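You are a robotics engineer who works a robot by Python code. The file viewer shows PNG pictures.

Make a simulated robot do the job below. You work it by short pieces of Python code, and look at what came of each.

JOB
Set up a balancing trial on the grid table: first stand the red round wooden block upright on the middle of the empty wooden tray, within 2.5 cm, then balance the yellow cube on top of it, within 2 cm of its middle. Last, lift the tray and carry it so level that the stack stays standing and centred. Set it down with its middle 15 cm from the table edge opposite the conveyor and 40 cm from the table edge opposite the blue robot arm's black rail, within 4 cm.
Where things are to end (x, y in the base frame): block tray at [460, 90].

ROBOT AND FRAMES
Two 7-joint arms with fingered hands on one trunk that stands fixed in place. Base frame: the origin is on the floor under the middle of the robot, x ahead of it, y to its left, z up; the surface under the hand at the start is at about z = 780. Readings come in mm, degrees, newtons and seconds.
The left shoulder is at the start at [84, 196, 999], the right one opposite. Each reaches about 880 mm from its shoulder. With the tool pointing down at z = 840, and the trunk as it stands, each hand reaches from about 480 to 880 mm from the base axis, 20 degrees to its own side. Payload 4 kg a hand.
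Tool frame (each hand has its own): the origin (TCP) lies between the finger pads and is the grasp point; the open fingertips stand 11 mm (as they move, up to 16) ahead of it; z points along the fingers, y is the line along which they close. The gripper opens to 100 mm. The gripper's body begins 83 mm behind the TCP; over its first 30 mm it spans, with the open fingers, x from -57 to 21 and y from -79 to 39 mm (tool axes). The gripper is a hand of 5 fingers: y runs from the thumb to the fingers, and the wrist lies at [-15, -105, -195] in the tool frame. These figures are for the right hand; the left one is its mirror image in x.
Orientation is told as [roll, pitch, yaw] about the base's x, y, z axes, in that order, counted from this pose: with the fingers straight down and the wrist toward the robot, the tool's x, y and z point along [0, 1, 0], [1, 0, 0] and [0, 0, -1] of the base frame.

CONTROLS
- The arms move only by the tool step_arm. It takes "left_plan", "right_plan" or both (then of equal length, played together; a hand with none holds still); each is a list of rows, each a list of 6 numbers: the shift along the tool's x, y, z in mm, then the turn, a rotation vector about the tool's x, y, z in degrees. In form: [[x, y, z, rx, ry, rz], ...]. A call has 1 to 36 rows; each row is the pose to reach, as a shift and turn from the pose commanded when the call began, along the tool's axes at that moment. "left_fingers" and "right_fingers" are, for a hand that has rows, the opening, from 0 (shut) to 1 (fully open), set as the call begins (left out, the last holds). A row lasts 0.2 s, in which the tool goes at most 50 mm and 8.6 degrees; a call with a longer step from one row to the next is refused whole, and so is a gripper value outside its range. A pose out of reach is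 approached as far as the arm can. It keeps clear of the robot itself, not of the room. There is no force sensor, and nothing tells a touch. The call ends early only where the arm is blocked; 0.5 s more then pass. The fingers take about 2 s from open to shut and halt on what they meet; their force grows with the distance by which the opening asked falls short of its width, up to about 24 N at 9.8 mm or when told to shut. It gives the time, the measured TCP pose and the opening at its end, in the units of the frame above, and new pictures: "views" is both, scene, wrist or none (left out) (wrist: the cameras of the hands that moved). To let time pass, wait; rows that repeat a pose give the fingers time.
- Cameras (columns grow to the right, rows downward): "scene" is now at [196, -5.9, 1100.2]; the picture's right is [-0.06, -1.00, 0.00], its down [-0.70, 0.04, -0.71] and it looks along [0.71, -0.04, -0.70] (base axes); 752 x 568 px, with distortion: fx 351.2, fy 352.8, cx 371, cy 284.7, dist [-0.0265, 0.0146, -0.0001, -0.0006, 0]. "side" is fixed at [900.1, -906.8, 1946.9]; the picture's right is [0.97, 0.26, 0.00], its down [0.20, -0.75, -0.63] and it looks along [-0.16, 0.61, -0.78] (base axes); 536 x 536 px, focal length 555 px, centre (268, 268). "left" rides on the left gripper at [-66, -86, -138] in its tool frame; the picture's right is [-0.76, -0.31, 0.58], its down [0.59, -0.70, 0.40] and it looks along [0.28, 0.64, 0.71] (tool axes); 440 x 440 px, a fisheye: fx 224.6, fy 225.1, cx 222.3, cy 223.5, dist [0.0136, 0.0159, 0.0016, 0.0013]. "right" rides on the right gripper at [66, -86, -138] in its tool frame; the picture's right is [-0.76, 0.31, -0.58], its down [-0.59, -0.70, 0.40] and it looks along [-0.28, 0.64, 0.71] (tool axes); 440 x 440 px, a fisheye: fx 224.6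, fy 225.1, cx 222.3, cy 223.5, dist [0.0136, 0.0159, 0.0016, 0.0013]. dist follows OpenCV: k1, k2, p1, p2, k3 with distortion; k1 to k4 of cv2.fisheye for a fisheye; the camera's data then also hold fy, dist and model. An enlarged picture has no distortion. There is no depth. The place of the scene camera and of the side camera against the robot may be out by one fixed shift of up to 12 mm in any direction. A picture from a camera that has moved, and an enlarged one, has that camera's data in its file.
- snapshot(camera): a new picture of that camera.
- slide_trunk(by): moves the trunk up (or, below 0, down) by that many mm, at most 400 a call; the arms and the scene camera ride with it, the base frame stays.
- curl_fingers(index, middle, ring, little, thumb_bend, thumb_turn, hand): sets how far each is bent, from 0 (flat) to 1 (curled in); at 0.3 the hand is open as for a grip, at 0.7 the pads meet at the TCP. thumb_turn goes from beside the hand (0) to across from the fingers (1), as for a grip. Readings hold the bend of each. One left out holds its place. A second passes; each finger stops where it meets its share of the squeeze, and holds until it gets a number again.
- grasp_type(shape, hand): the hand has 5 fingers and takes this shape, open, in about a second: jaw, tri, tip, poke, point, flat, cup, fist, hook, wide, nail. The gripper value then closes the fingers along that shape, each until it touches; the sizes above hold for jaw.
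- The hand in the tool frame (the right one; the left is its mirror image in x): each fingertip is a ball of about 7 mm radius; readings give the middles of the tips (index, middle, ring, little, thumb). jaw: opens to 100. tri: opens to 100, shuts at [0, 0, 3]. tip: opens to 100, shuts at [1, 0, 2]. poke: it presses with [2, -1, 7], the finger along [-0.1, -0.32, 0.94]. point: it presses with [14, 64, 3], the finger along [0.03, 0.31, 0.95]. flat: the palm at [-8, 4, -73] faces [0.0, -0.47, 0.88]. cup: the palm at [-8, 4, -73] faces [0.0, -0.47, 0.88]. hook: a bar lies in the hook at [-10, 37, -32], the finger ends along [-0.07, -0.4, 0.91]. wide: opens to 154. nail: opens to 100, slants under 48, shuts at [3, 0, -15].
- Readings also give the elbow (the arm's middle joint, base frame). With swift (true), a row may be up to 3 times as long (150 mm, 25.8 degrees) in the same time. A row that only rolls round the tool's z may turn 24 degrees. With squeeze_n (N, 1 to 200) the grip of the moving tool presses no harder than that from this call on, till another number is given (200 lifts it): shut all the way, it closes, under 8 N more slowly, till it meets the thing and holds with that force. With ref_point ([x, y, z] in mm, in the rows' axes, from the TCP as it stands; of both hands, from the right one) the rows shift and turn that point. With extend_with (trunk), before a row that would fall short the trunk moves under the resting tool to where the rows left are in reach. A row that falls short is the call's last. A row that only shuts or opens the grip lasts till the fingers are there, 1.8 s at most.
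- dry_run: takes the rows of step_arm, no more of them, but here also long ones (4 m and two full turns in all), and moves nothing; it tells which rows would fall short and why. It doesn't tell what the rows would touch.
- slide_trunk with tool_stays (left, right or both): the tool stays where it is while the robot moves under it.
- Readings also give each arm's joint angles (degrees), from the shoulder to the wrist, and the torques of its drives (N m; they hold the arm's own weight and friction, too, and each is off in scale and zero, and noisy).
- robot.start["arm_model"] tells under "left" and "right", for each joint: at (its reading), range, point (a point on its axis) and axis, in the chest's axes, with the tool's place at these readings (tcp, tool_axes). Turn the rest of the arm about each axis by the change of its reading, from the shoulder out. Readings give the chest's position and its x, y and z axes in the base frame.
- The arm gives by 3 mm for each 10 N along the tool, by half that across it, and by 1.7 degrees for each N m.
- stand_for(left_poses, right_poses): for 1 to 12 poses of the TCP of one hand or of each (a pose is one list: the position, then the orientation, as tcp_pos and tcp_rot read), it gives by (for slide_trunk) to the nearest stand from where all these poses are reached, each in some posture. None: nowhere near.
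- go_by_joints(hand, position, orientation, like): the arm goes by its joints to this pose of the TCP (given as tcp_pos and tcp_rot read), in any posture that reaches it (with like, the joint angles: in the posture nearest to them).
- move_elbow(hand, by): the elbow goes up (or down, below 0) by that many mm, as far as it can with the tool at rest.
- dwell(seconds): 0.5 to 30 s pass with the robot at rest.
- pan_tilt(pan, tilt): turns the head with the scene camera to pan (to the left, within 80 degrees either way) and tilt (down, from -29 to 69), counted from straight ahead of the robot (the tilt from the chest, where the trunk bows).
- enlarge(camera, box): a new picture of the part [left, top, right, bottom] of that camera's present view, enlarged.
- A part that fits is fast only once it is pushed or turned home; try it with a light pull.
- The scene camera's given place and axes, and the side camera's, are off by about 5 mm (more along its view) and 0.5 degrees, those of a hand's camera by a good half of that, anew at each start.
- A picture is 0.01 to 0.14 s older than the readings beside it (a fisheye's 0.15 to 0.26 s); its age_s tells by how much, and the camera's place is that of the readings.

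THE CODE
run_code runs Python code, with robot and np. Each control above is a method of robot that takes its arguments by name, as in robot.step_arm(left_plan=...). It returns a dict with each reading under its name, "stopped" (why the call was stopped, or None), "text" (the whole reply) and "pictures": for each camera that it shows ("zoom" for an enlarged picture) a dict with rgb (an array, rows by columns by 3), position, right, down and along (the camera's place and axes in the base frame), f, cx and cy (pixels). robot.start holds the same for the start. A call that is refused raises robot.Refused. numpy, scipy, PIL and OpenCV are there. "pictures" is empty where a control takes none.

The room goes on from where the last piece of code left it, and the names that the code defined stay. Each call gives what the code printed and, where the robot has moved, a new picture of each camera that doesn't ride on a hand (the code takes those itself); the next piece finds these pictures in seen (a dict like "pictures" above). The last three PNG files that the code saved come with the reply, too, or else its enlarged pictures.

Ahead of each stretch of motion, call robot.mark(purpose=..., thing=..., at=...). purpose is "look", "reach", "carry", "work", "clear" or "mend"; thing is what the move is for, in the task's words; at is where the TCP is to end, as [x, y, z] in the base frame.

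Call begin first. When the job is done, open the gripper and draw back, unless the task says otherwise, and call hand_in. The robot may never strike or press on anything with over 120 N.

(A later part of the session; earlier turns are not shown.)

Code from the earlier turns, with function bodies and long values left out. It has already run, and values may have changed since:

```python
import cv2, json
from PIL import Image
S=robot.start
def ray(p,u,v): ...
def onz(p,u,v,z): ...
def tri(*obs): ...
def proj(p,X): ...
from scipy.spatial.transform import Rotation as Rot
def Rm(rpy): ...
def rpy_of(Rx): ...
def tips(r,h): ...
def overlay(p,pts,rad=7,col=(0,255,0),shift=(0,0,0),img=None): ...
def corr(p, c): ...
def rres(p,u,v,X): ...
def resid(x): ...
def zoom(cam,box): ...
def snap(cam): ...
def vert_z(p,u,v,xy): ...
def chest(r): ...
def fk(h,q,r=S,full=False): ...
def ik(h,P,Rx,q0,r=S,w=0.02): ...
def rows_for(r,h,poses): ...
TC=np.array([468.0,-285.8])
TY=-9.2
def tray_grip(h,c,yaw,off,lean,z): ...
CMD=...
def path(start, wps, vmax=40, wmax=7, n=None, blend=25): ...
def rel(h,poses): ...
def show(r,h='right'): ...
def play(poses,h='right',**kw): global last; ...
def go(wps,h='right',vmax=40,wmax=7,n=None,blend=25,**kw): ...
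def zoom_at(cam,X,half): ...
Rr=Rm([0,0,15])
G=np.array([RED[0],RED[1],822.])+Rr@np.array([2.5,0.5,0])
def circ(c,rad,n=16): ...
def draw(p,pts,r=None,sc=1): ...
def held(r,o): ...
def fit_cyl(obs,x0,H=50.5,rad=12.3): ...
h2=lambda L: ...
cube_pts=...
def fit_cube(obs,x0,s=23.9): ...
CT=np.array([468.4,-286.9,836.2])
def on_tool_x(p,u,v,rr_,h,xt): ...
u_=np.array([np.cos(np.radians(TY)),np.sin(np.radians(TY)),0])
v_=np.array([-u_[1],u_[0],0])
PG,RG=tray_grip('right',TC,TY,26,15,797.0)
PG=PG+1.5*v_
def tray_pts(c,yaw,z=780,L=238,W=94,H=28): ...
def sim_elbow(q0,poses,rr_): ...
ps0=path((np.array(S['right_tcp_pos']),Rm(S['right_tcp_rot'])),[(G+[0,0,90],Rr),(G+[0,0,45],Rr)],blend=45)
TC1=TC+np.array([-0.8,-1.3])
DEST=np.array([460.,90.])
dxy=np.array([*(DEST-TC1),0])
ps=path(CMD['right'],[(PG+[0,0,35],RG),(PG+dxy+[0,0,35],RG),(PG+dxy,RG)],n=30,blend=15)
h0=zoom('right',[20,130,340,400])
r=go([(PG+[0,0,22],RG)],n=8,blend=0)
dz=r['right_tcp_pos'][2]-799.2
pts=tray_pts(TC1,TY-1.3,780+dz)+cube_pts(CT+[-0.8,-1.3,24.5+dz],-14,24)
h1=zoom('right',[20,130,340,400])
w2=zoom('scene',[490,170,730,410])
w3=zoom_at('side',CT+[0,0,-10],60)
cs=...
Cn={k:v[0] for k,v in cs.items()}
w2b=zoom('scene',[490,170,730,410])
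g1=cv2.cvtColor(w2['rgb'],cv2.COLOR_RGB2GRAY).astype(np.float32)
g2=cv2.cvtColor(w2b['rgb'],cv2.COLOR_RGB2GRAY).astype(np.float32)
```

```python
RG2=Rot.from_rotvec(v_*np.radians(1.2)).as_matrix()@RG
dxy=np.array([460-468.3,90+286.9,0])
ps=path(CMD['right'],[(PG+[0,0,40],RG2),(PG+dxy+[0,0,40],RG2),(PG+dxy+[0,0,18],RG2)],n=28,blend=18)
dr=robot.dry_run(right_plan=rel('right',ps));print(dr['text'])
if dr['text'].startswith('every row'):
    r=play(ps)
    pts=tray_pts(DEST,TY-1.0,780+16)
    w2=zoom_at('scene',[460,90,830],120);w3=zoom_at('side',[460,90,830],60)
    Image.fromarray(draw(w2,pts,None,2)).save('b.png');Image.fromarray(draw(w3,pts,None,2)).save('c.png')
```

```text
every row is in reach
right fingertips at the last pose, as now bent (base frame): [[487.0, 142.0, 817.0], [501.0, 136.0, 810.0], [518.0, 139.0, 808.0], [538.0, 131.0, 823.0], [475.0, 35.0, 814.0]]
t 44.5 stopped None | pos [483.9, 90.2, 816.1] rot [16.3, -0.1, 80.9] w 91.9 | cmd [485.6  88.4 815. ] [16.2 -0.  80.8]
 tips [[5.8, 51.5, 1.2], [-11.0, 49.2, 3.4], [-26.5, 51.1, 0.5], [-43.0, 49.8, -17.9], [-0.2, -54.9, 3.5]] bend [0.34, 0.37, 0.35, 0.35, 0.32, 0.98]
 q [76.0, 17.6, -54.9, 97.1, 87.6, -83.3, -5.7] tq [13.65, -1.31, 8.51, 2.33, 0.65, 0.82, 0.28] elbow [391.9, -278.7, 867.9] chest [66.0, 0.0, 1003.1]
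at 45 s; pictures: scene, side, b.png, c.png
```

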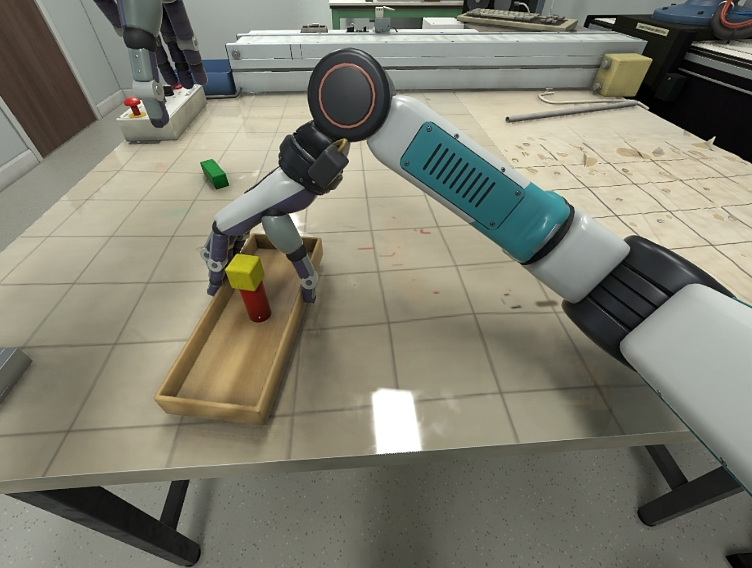

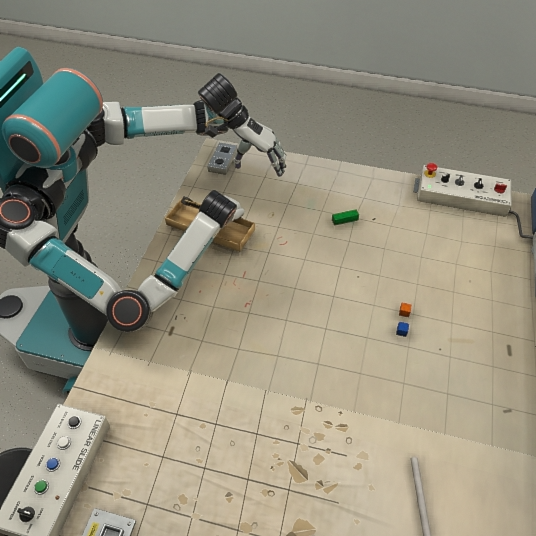

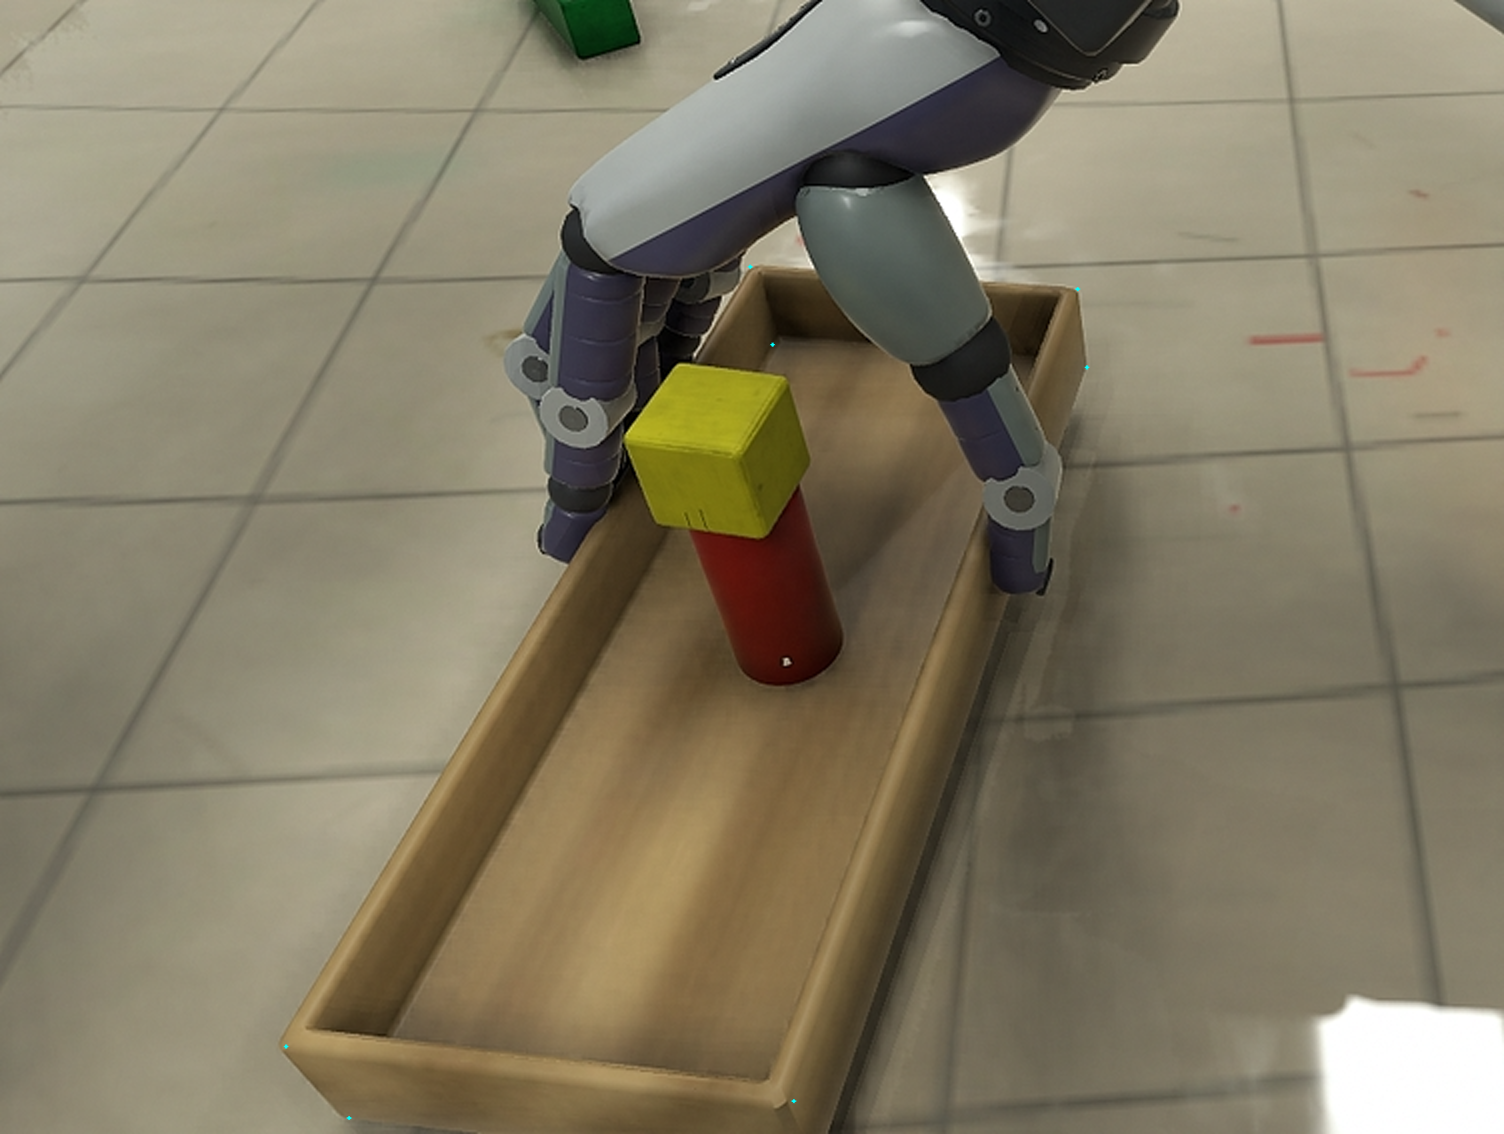

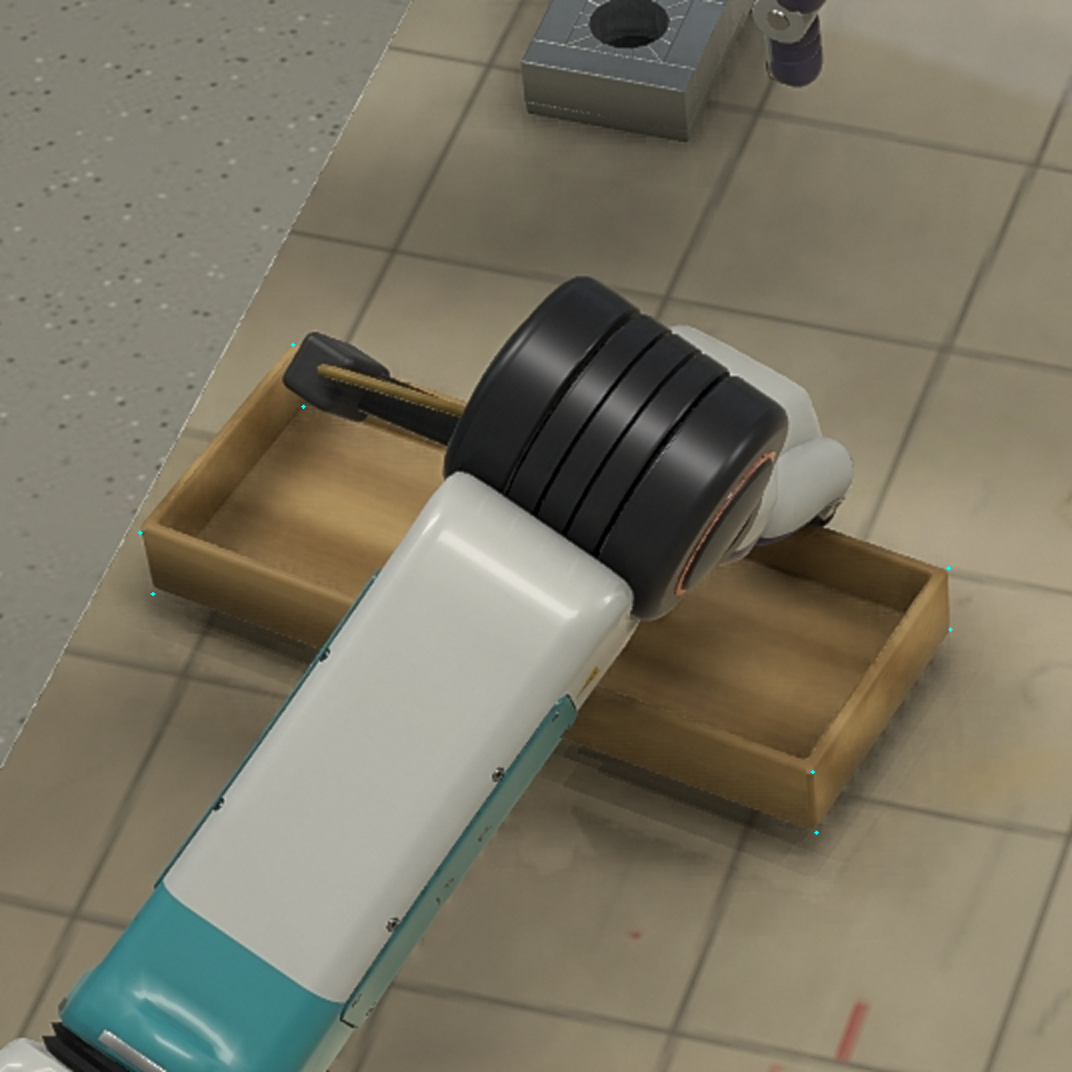

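```python
cs={'FL':tri((w2,753/2,268/2),(w3,946/2,570/2)),'FR':tri((w2,1075/2,290/2),(w3,812/2,767/2)),'NR':tri((w2,783/2,1101/2),(w3,143/2,529/2))}
for k,v in cs.items(): print(k,v)
zt=np.mean([v[0][2] for v in cs.values()]);gap=zt-807.2;print('gap',gap,'centre',(cs['FL'][0]+cs['NR'][0])/2)
if 10<gap<20:
    PE=CMD['right'][0]+np.array([0,-0.8,-gap-1.5])
    r=go([(PE,RG2)],n=8,blend=0)
    pts=tray_pts(DEST,TY-1.0,780)
    w2=zoom_at('scene',[450,90,800],130);w3=zoom_at('side',[460,90,830],60)
    Image.fromarray(draw(w2,pts,None,2)).save('b.png');Image.fromarray(draw(w3,pts,None,2)).save('c.png')
```

```text
FL (array([585. , 114.3, 823.5]), [0.1, 0.1])
FR (array([568.3,  23.5, 824.2]), [0.5, 0.5])
NR (array([334.9,  66.8, 823.4]), [0.1, 0.1])
gap 16.488391000647084 centre [460.   90.5 823.4]
t 46.4 stopped None | pos [483.9, 89.6, 800.7] rot [16.2, -0.2, 81.0] w 91.4 | cmd [485.6  87.6 797. ] [16.2 -0.  80.8]
 tips [[5.8, 51.5, 1.2], [-11.0, 49.2, 3.4], [-27.9, 52.3, 1.4], [-43.0, 49.8, -17.9], [0.4, -56.1, 3.5]] bend [0.34, 0.37, 0.35, 0.35, 0.32, 0.98]
 q [74.3, 18.0, -55.4, 97.2, 86.5, -82.1, -6.9] tq [12.87, 0.26, 7.78, 2.76, 0.49, 0.65, 0.26] elbow [387.1, -277.1, 861.4] chest [65.8, 0.0, 1003.1]
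at 46 s; pictures: scene, side, b.png, c.png
```

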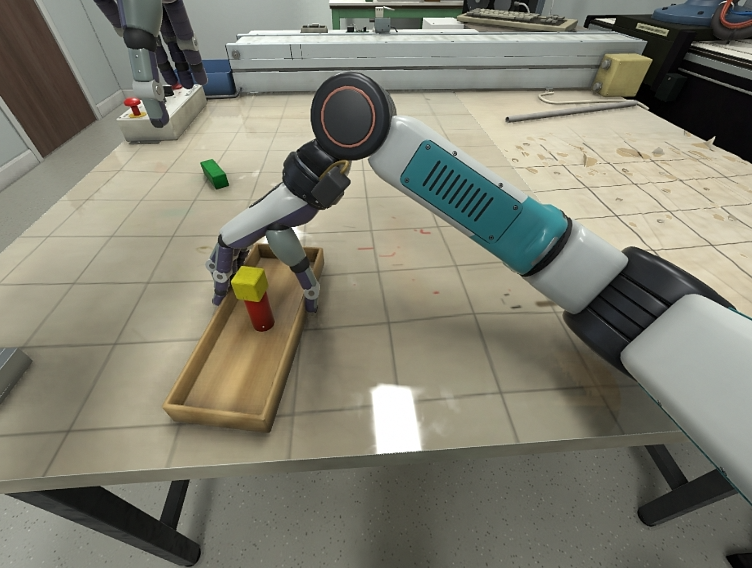

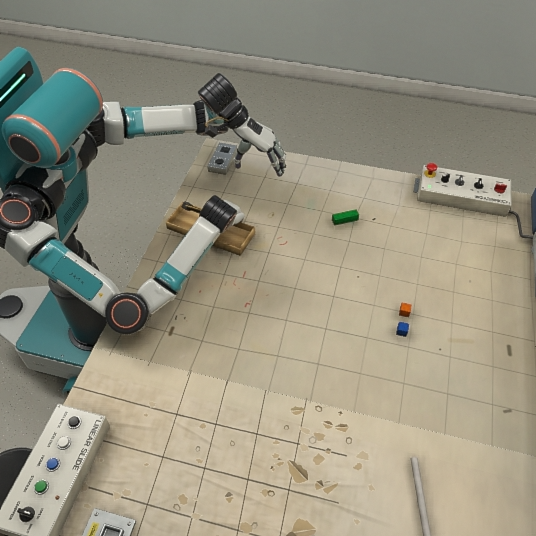

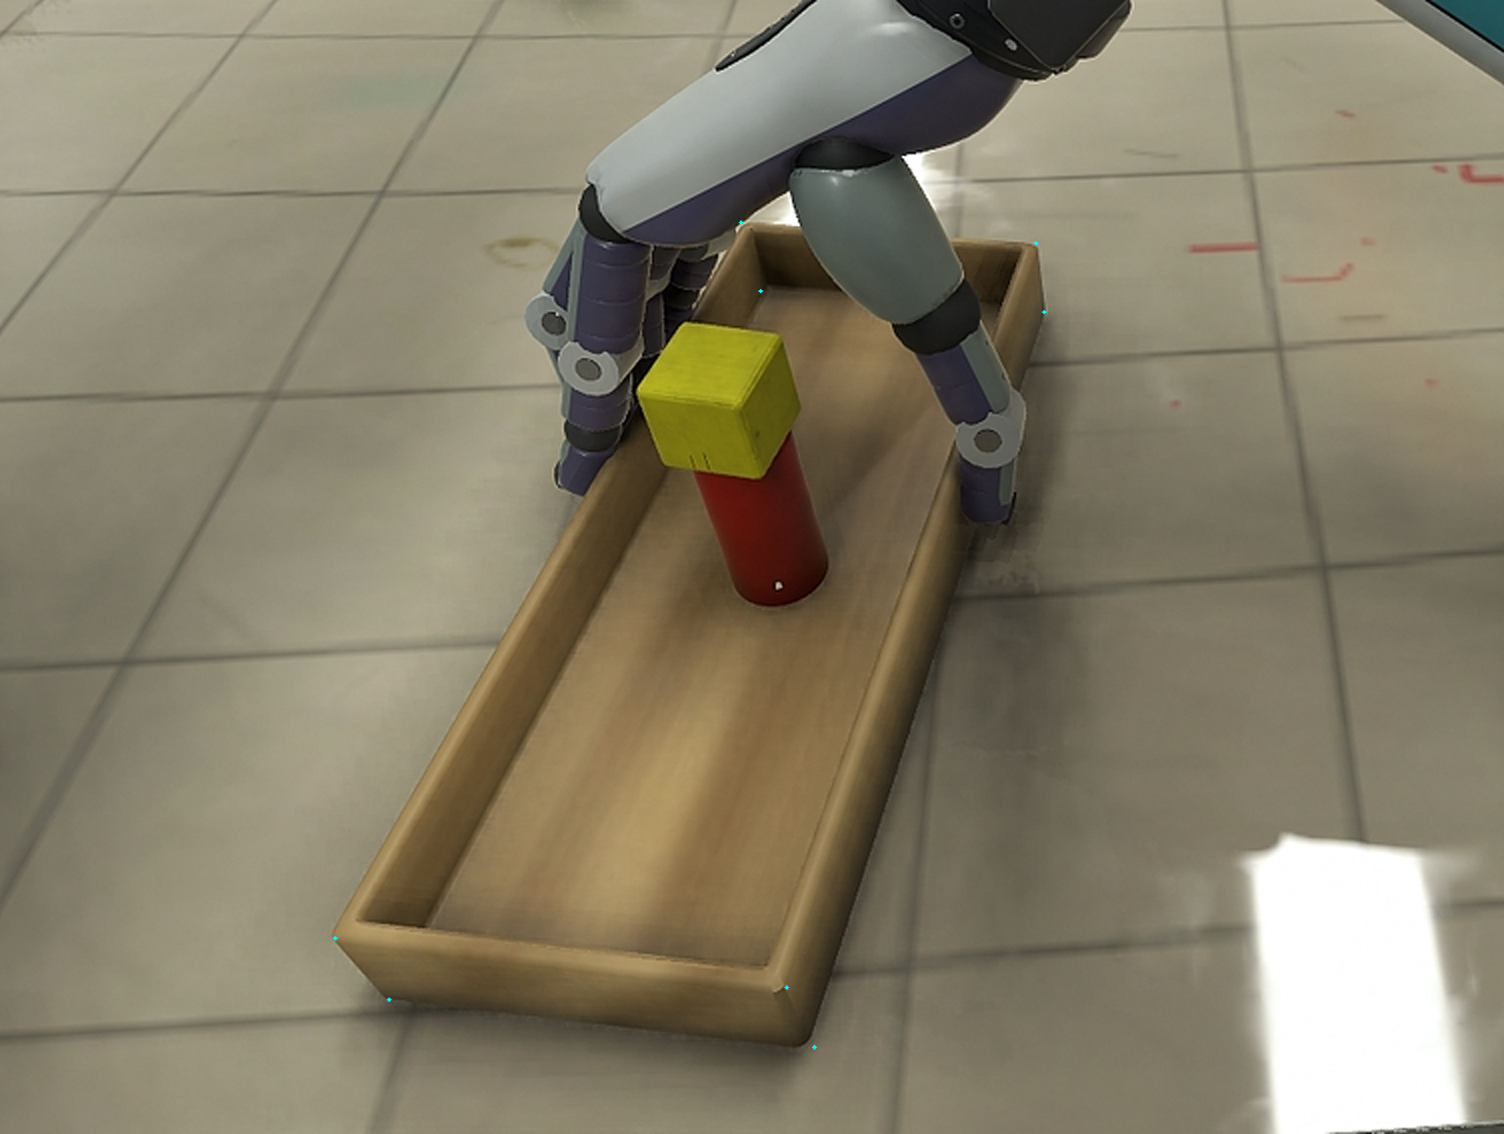

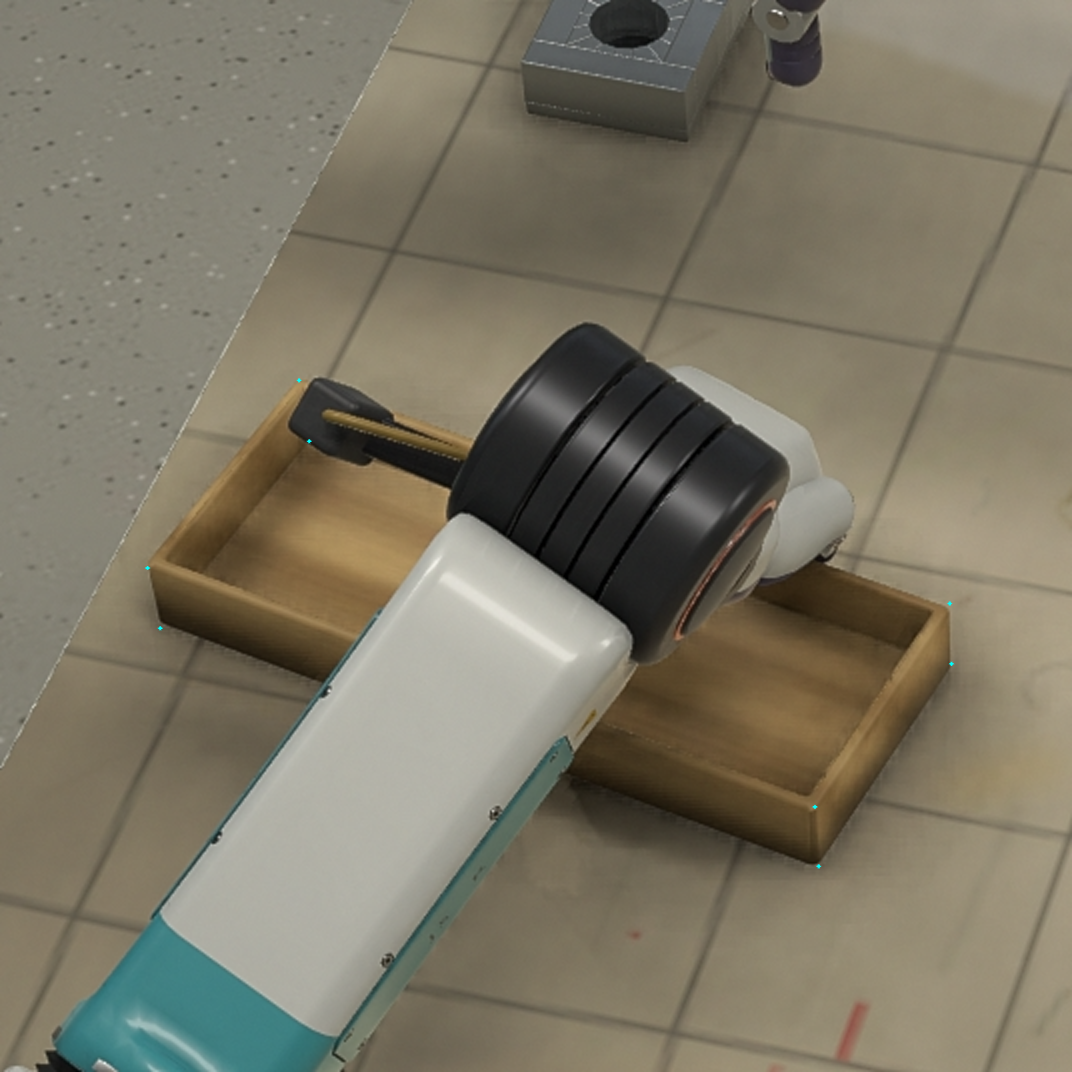

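```python
print(tri((w2,743/2,226/2),(w3,947/2,607/2)),tri((w2,1033/2,246/2),(w3,814/2,803/2)),tri((w2,778/2,988/2),(w3,151/2,566/2)))
Pend=np.array([565.,-160,925]);Rend=Rm([8,0,60])
robot.mark(purpose='clear',thing='wooden tray with the stack',at=Pend.tolist())
r=play([CMD['right']],right_fingers=0.8)
w2=zoom_at('scene',[450,90,800],130);Image.fromarray(draw(w2,pts,None,1)).save('a.png')
ps=path(CMD['right'],[(PE+40*u_+[0,0,44],RG2),(PE+62*u_+[0,-70,72],RG2),(Pend,Rend)],n=16,blend=18)
dr=robot.dry_run(right_plan=rel('right',ps));print(dr['text'])
if r['right_grip_width']>115 and dr['text'].startswith('every row'):
    r=play(ps)
    w2=zoom_at('scene',[450,90,800],130);w3=zoom_at('side',[460,90,810],55)
    Image.fromarray(draw(w2,pts,None,2)).save('b.png');Image.fromarray(draw(w3,pts,None,2)).save('c.png')
```

```text
(array([585. , 114.5, 806.5]), [0.0, 0.0]) (array([568.2,  23.7, 807.5]), [0.5, 0.5]) (array([335. ,  66.7, 806.7]), [0.0, 0.0])
t 47.9 stopped None | pos [483.9, 89.1, 800.1] rot [16.3, 0.0, 81.0] w 123.3 | cmd [485.6  87.6 797. ] [16.2 -0.  80.8]
 tips [[6.1, 66.5, -7.4], [-11.5, 69.7, -3.0], [-28.6, 69.5, -7.1], [-43.8, 63.9, -28.1], [-0.3, -69.6, -2.8]] bend [0.23, 0.23, 0.23, 0.16, 0.0, 1.0]
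 q [74.3, 17.9, -55.5, 97.2, 86.6, -82.2, -6.9] tq [13.54, -0.82, 7.8, 2.71, 0.58, 0.67, 0.22] elbow [387.1, -277.1, 861.4] chest [65.9, 0.0, 1003.1]
every row is in reach
right fingertips at the last pose, as now bent (base frame): [[593.0, -98.0, 934.0], [608.0, -105.0, 928.0], [623.0, -113.0, 930.0], [636.0, -127.0, 948.0], [529.0, -220.0, 930.0]]
t 51.5 stopped None | pos [563.5, -160.3, 927.6] rot [8.1, 0.0, 60.3] w 123.3 | cmd [ 565. -160.  925.] [ 8.  0. 60.]
 tips [[6.1, 66.5, -7.4], [-11.5, 69.7, -3.0], [-28.6, 69.5, -7.1], [-43.6, 63.1, -29.4], [-1.1, -69.8, -3.5]] bend [0.23, 0.23, 0.23, 0.16, 0.0, 1.0]
 q [83.6, 44.7, -40.7, 96.5, 95.5, -92.0, -9.6] tq [12.35, 3.65, 7.71, 1.62, 0.47, 0.67, 0.22] elbow [334.2, -425.3, 935.6] chest [65.2, -0.2, 1003.0]
at 52 s; pictures: scene, side, a.png, b.png, c.png
```

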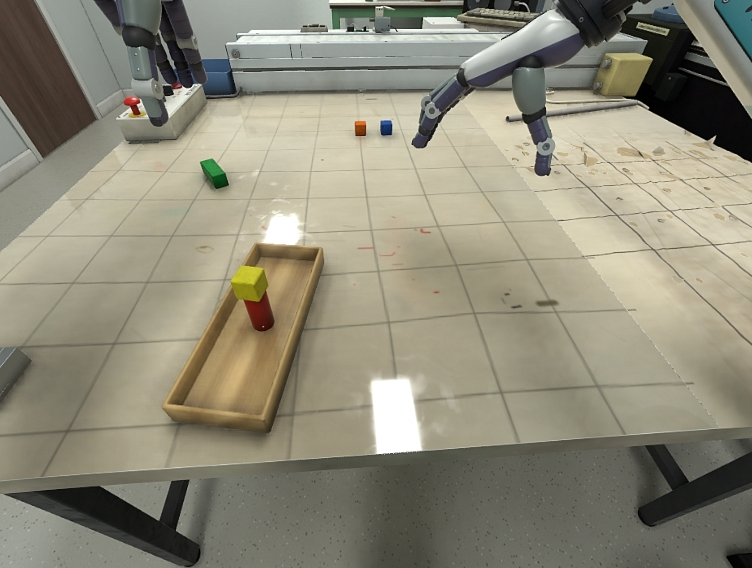

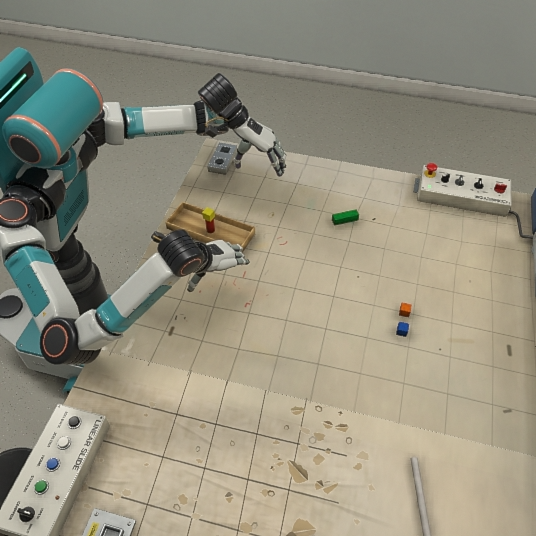

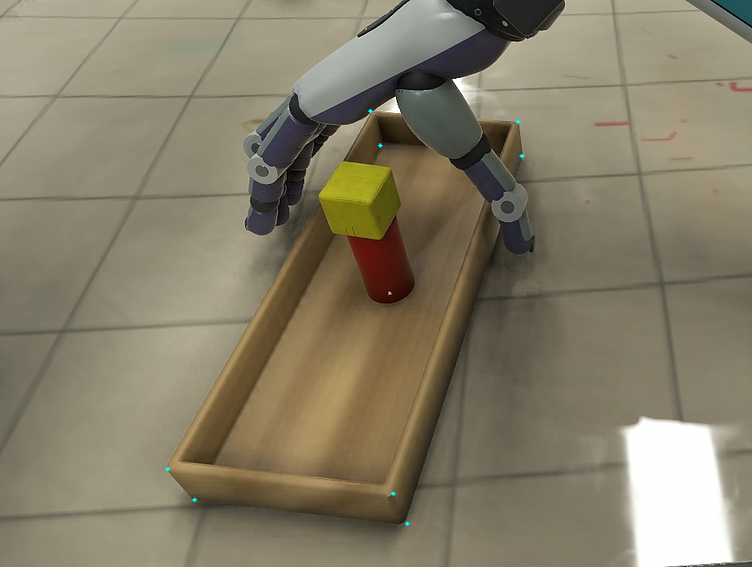

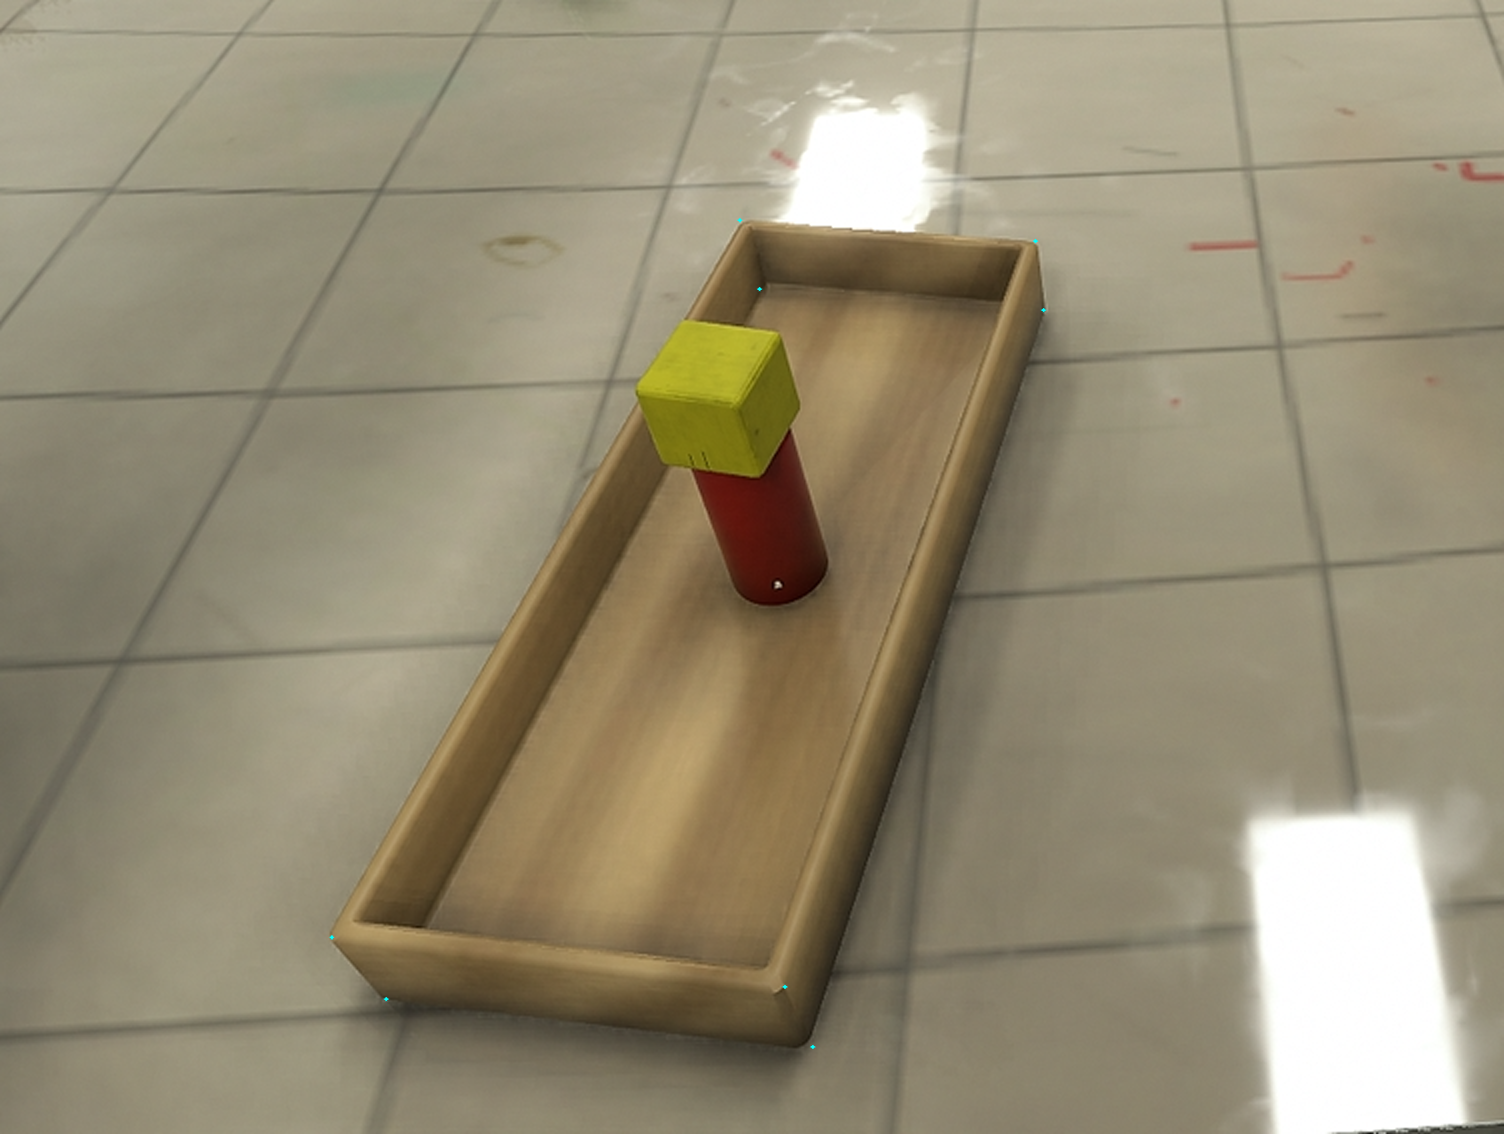

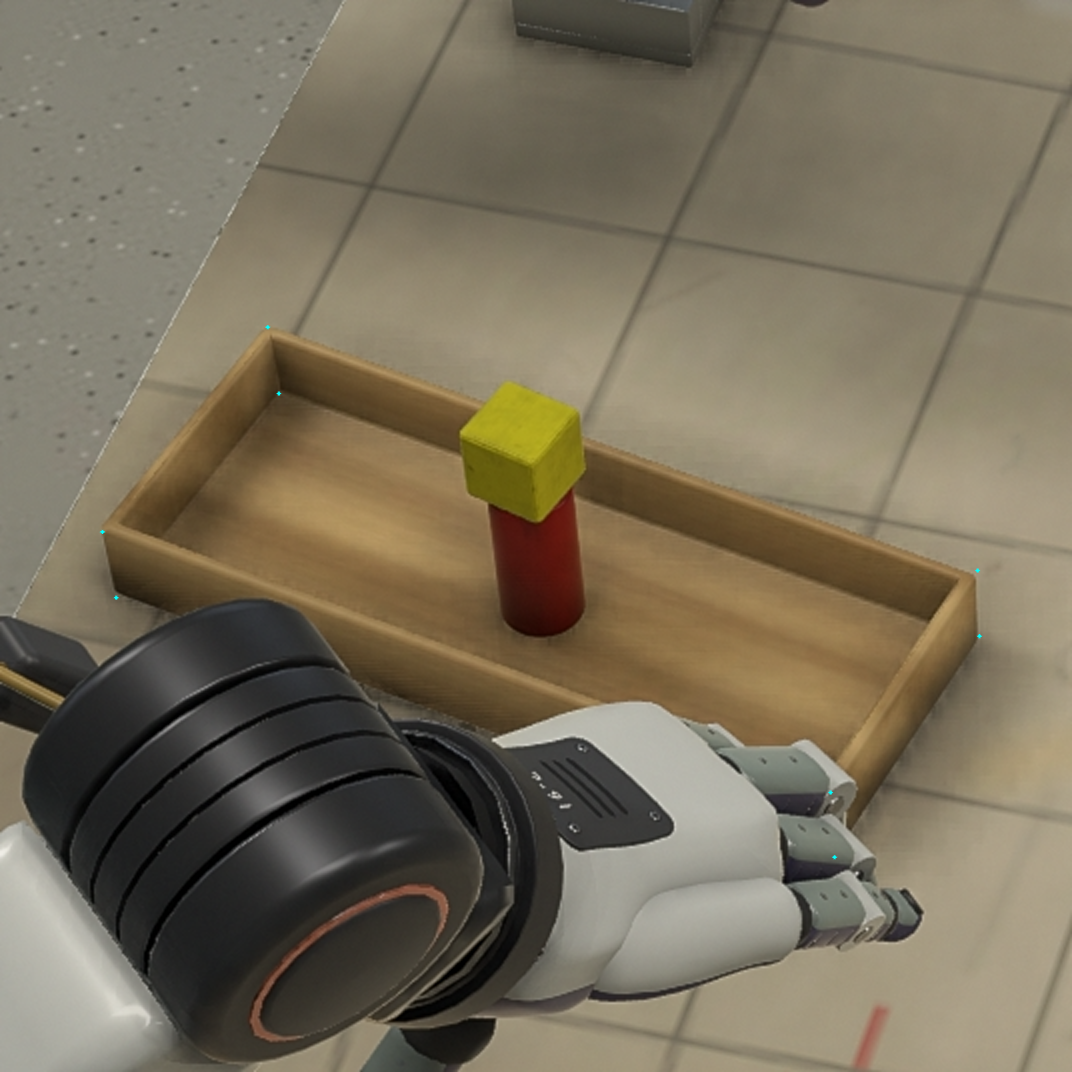

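```python
FL=tri((w2,742/2,224/2),(w3,975/2,574/2))[0];NR=tri((w2,778/2,988/2),(w3,106/2,530/2))[0]
print('tray middle',(FL+NR)/2)
print('cylinder foot',tri((w2,780/2,568/2),(w3,542/2,604/2)))
print('cube top',tri((w2,710/2,363/2),(w3,520/2,422/2)))
```

```text
tray middle [460.   90.5 806.6]
cylinder foot (array([460.1,  88.4, 786.9]), [0.1, 0.1])
cube top (array([459.6,  88.9, 861.2]), [0.1, 0.1])
at 52 s; pictures: none, as the robot has not moved
```

Request:
hand_in()

```text
Handed in.
```

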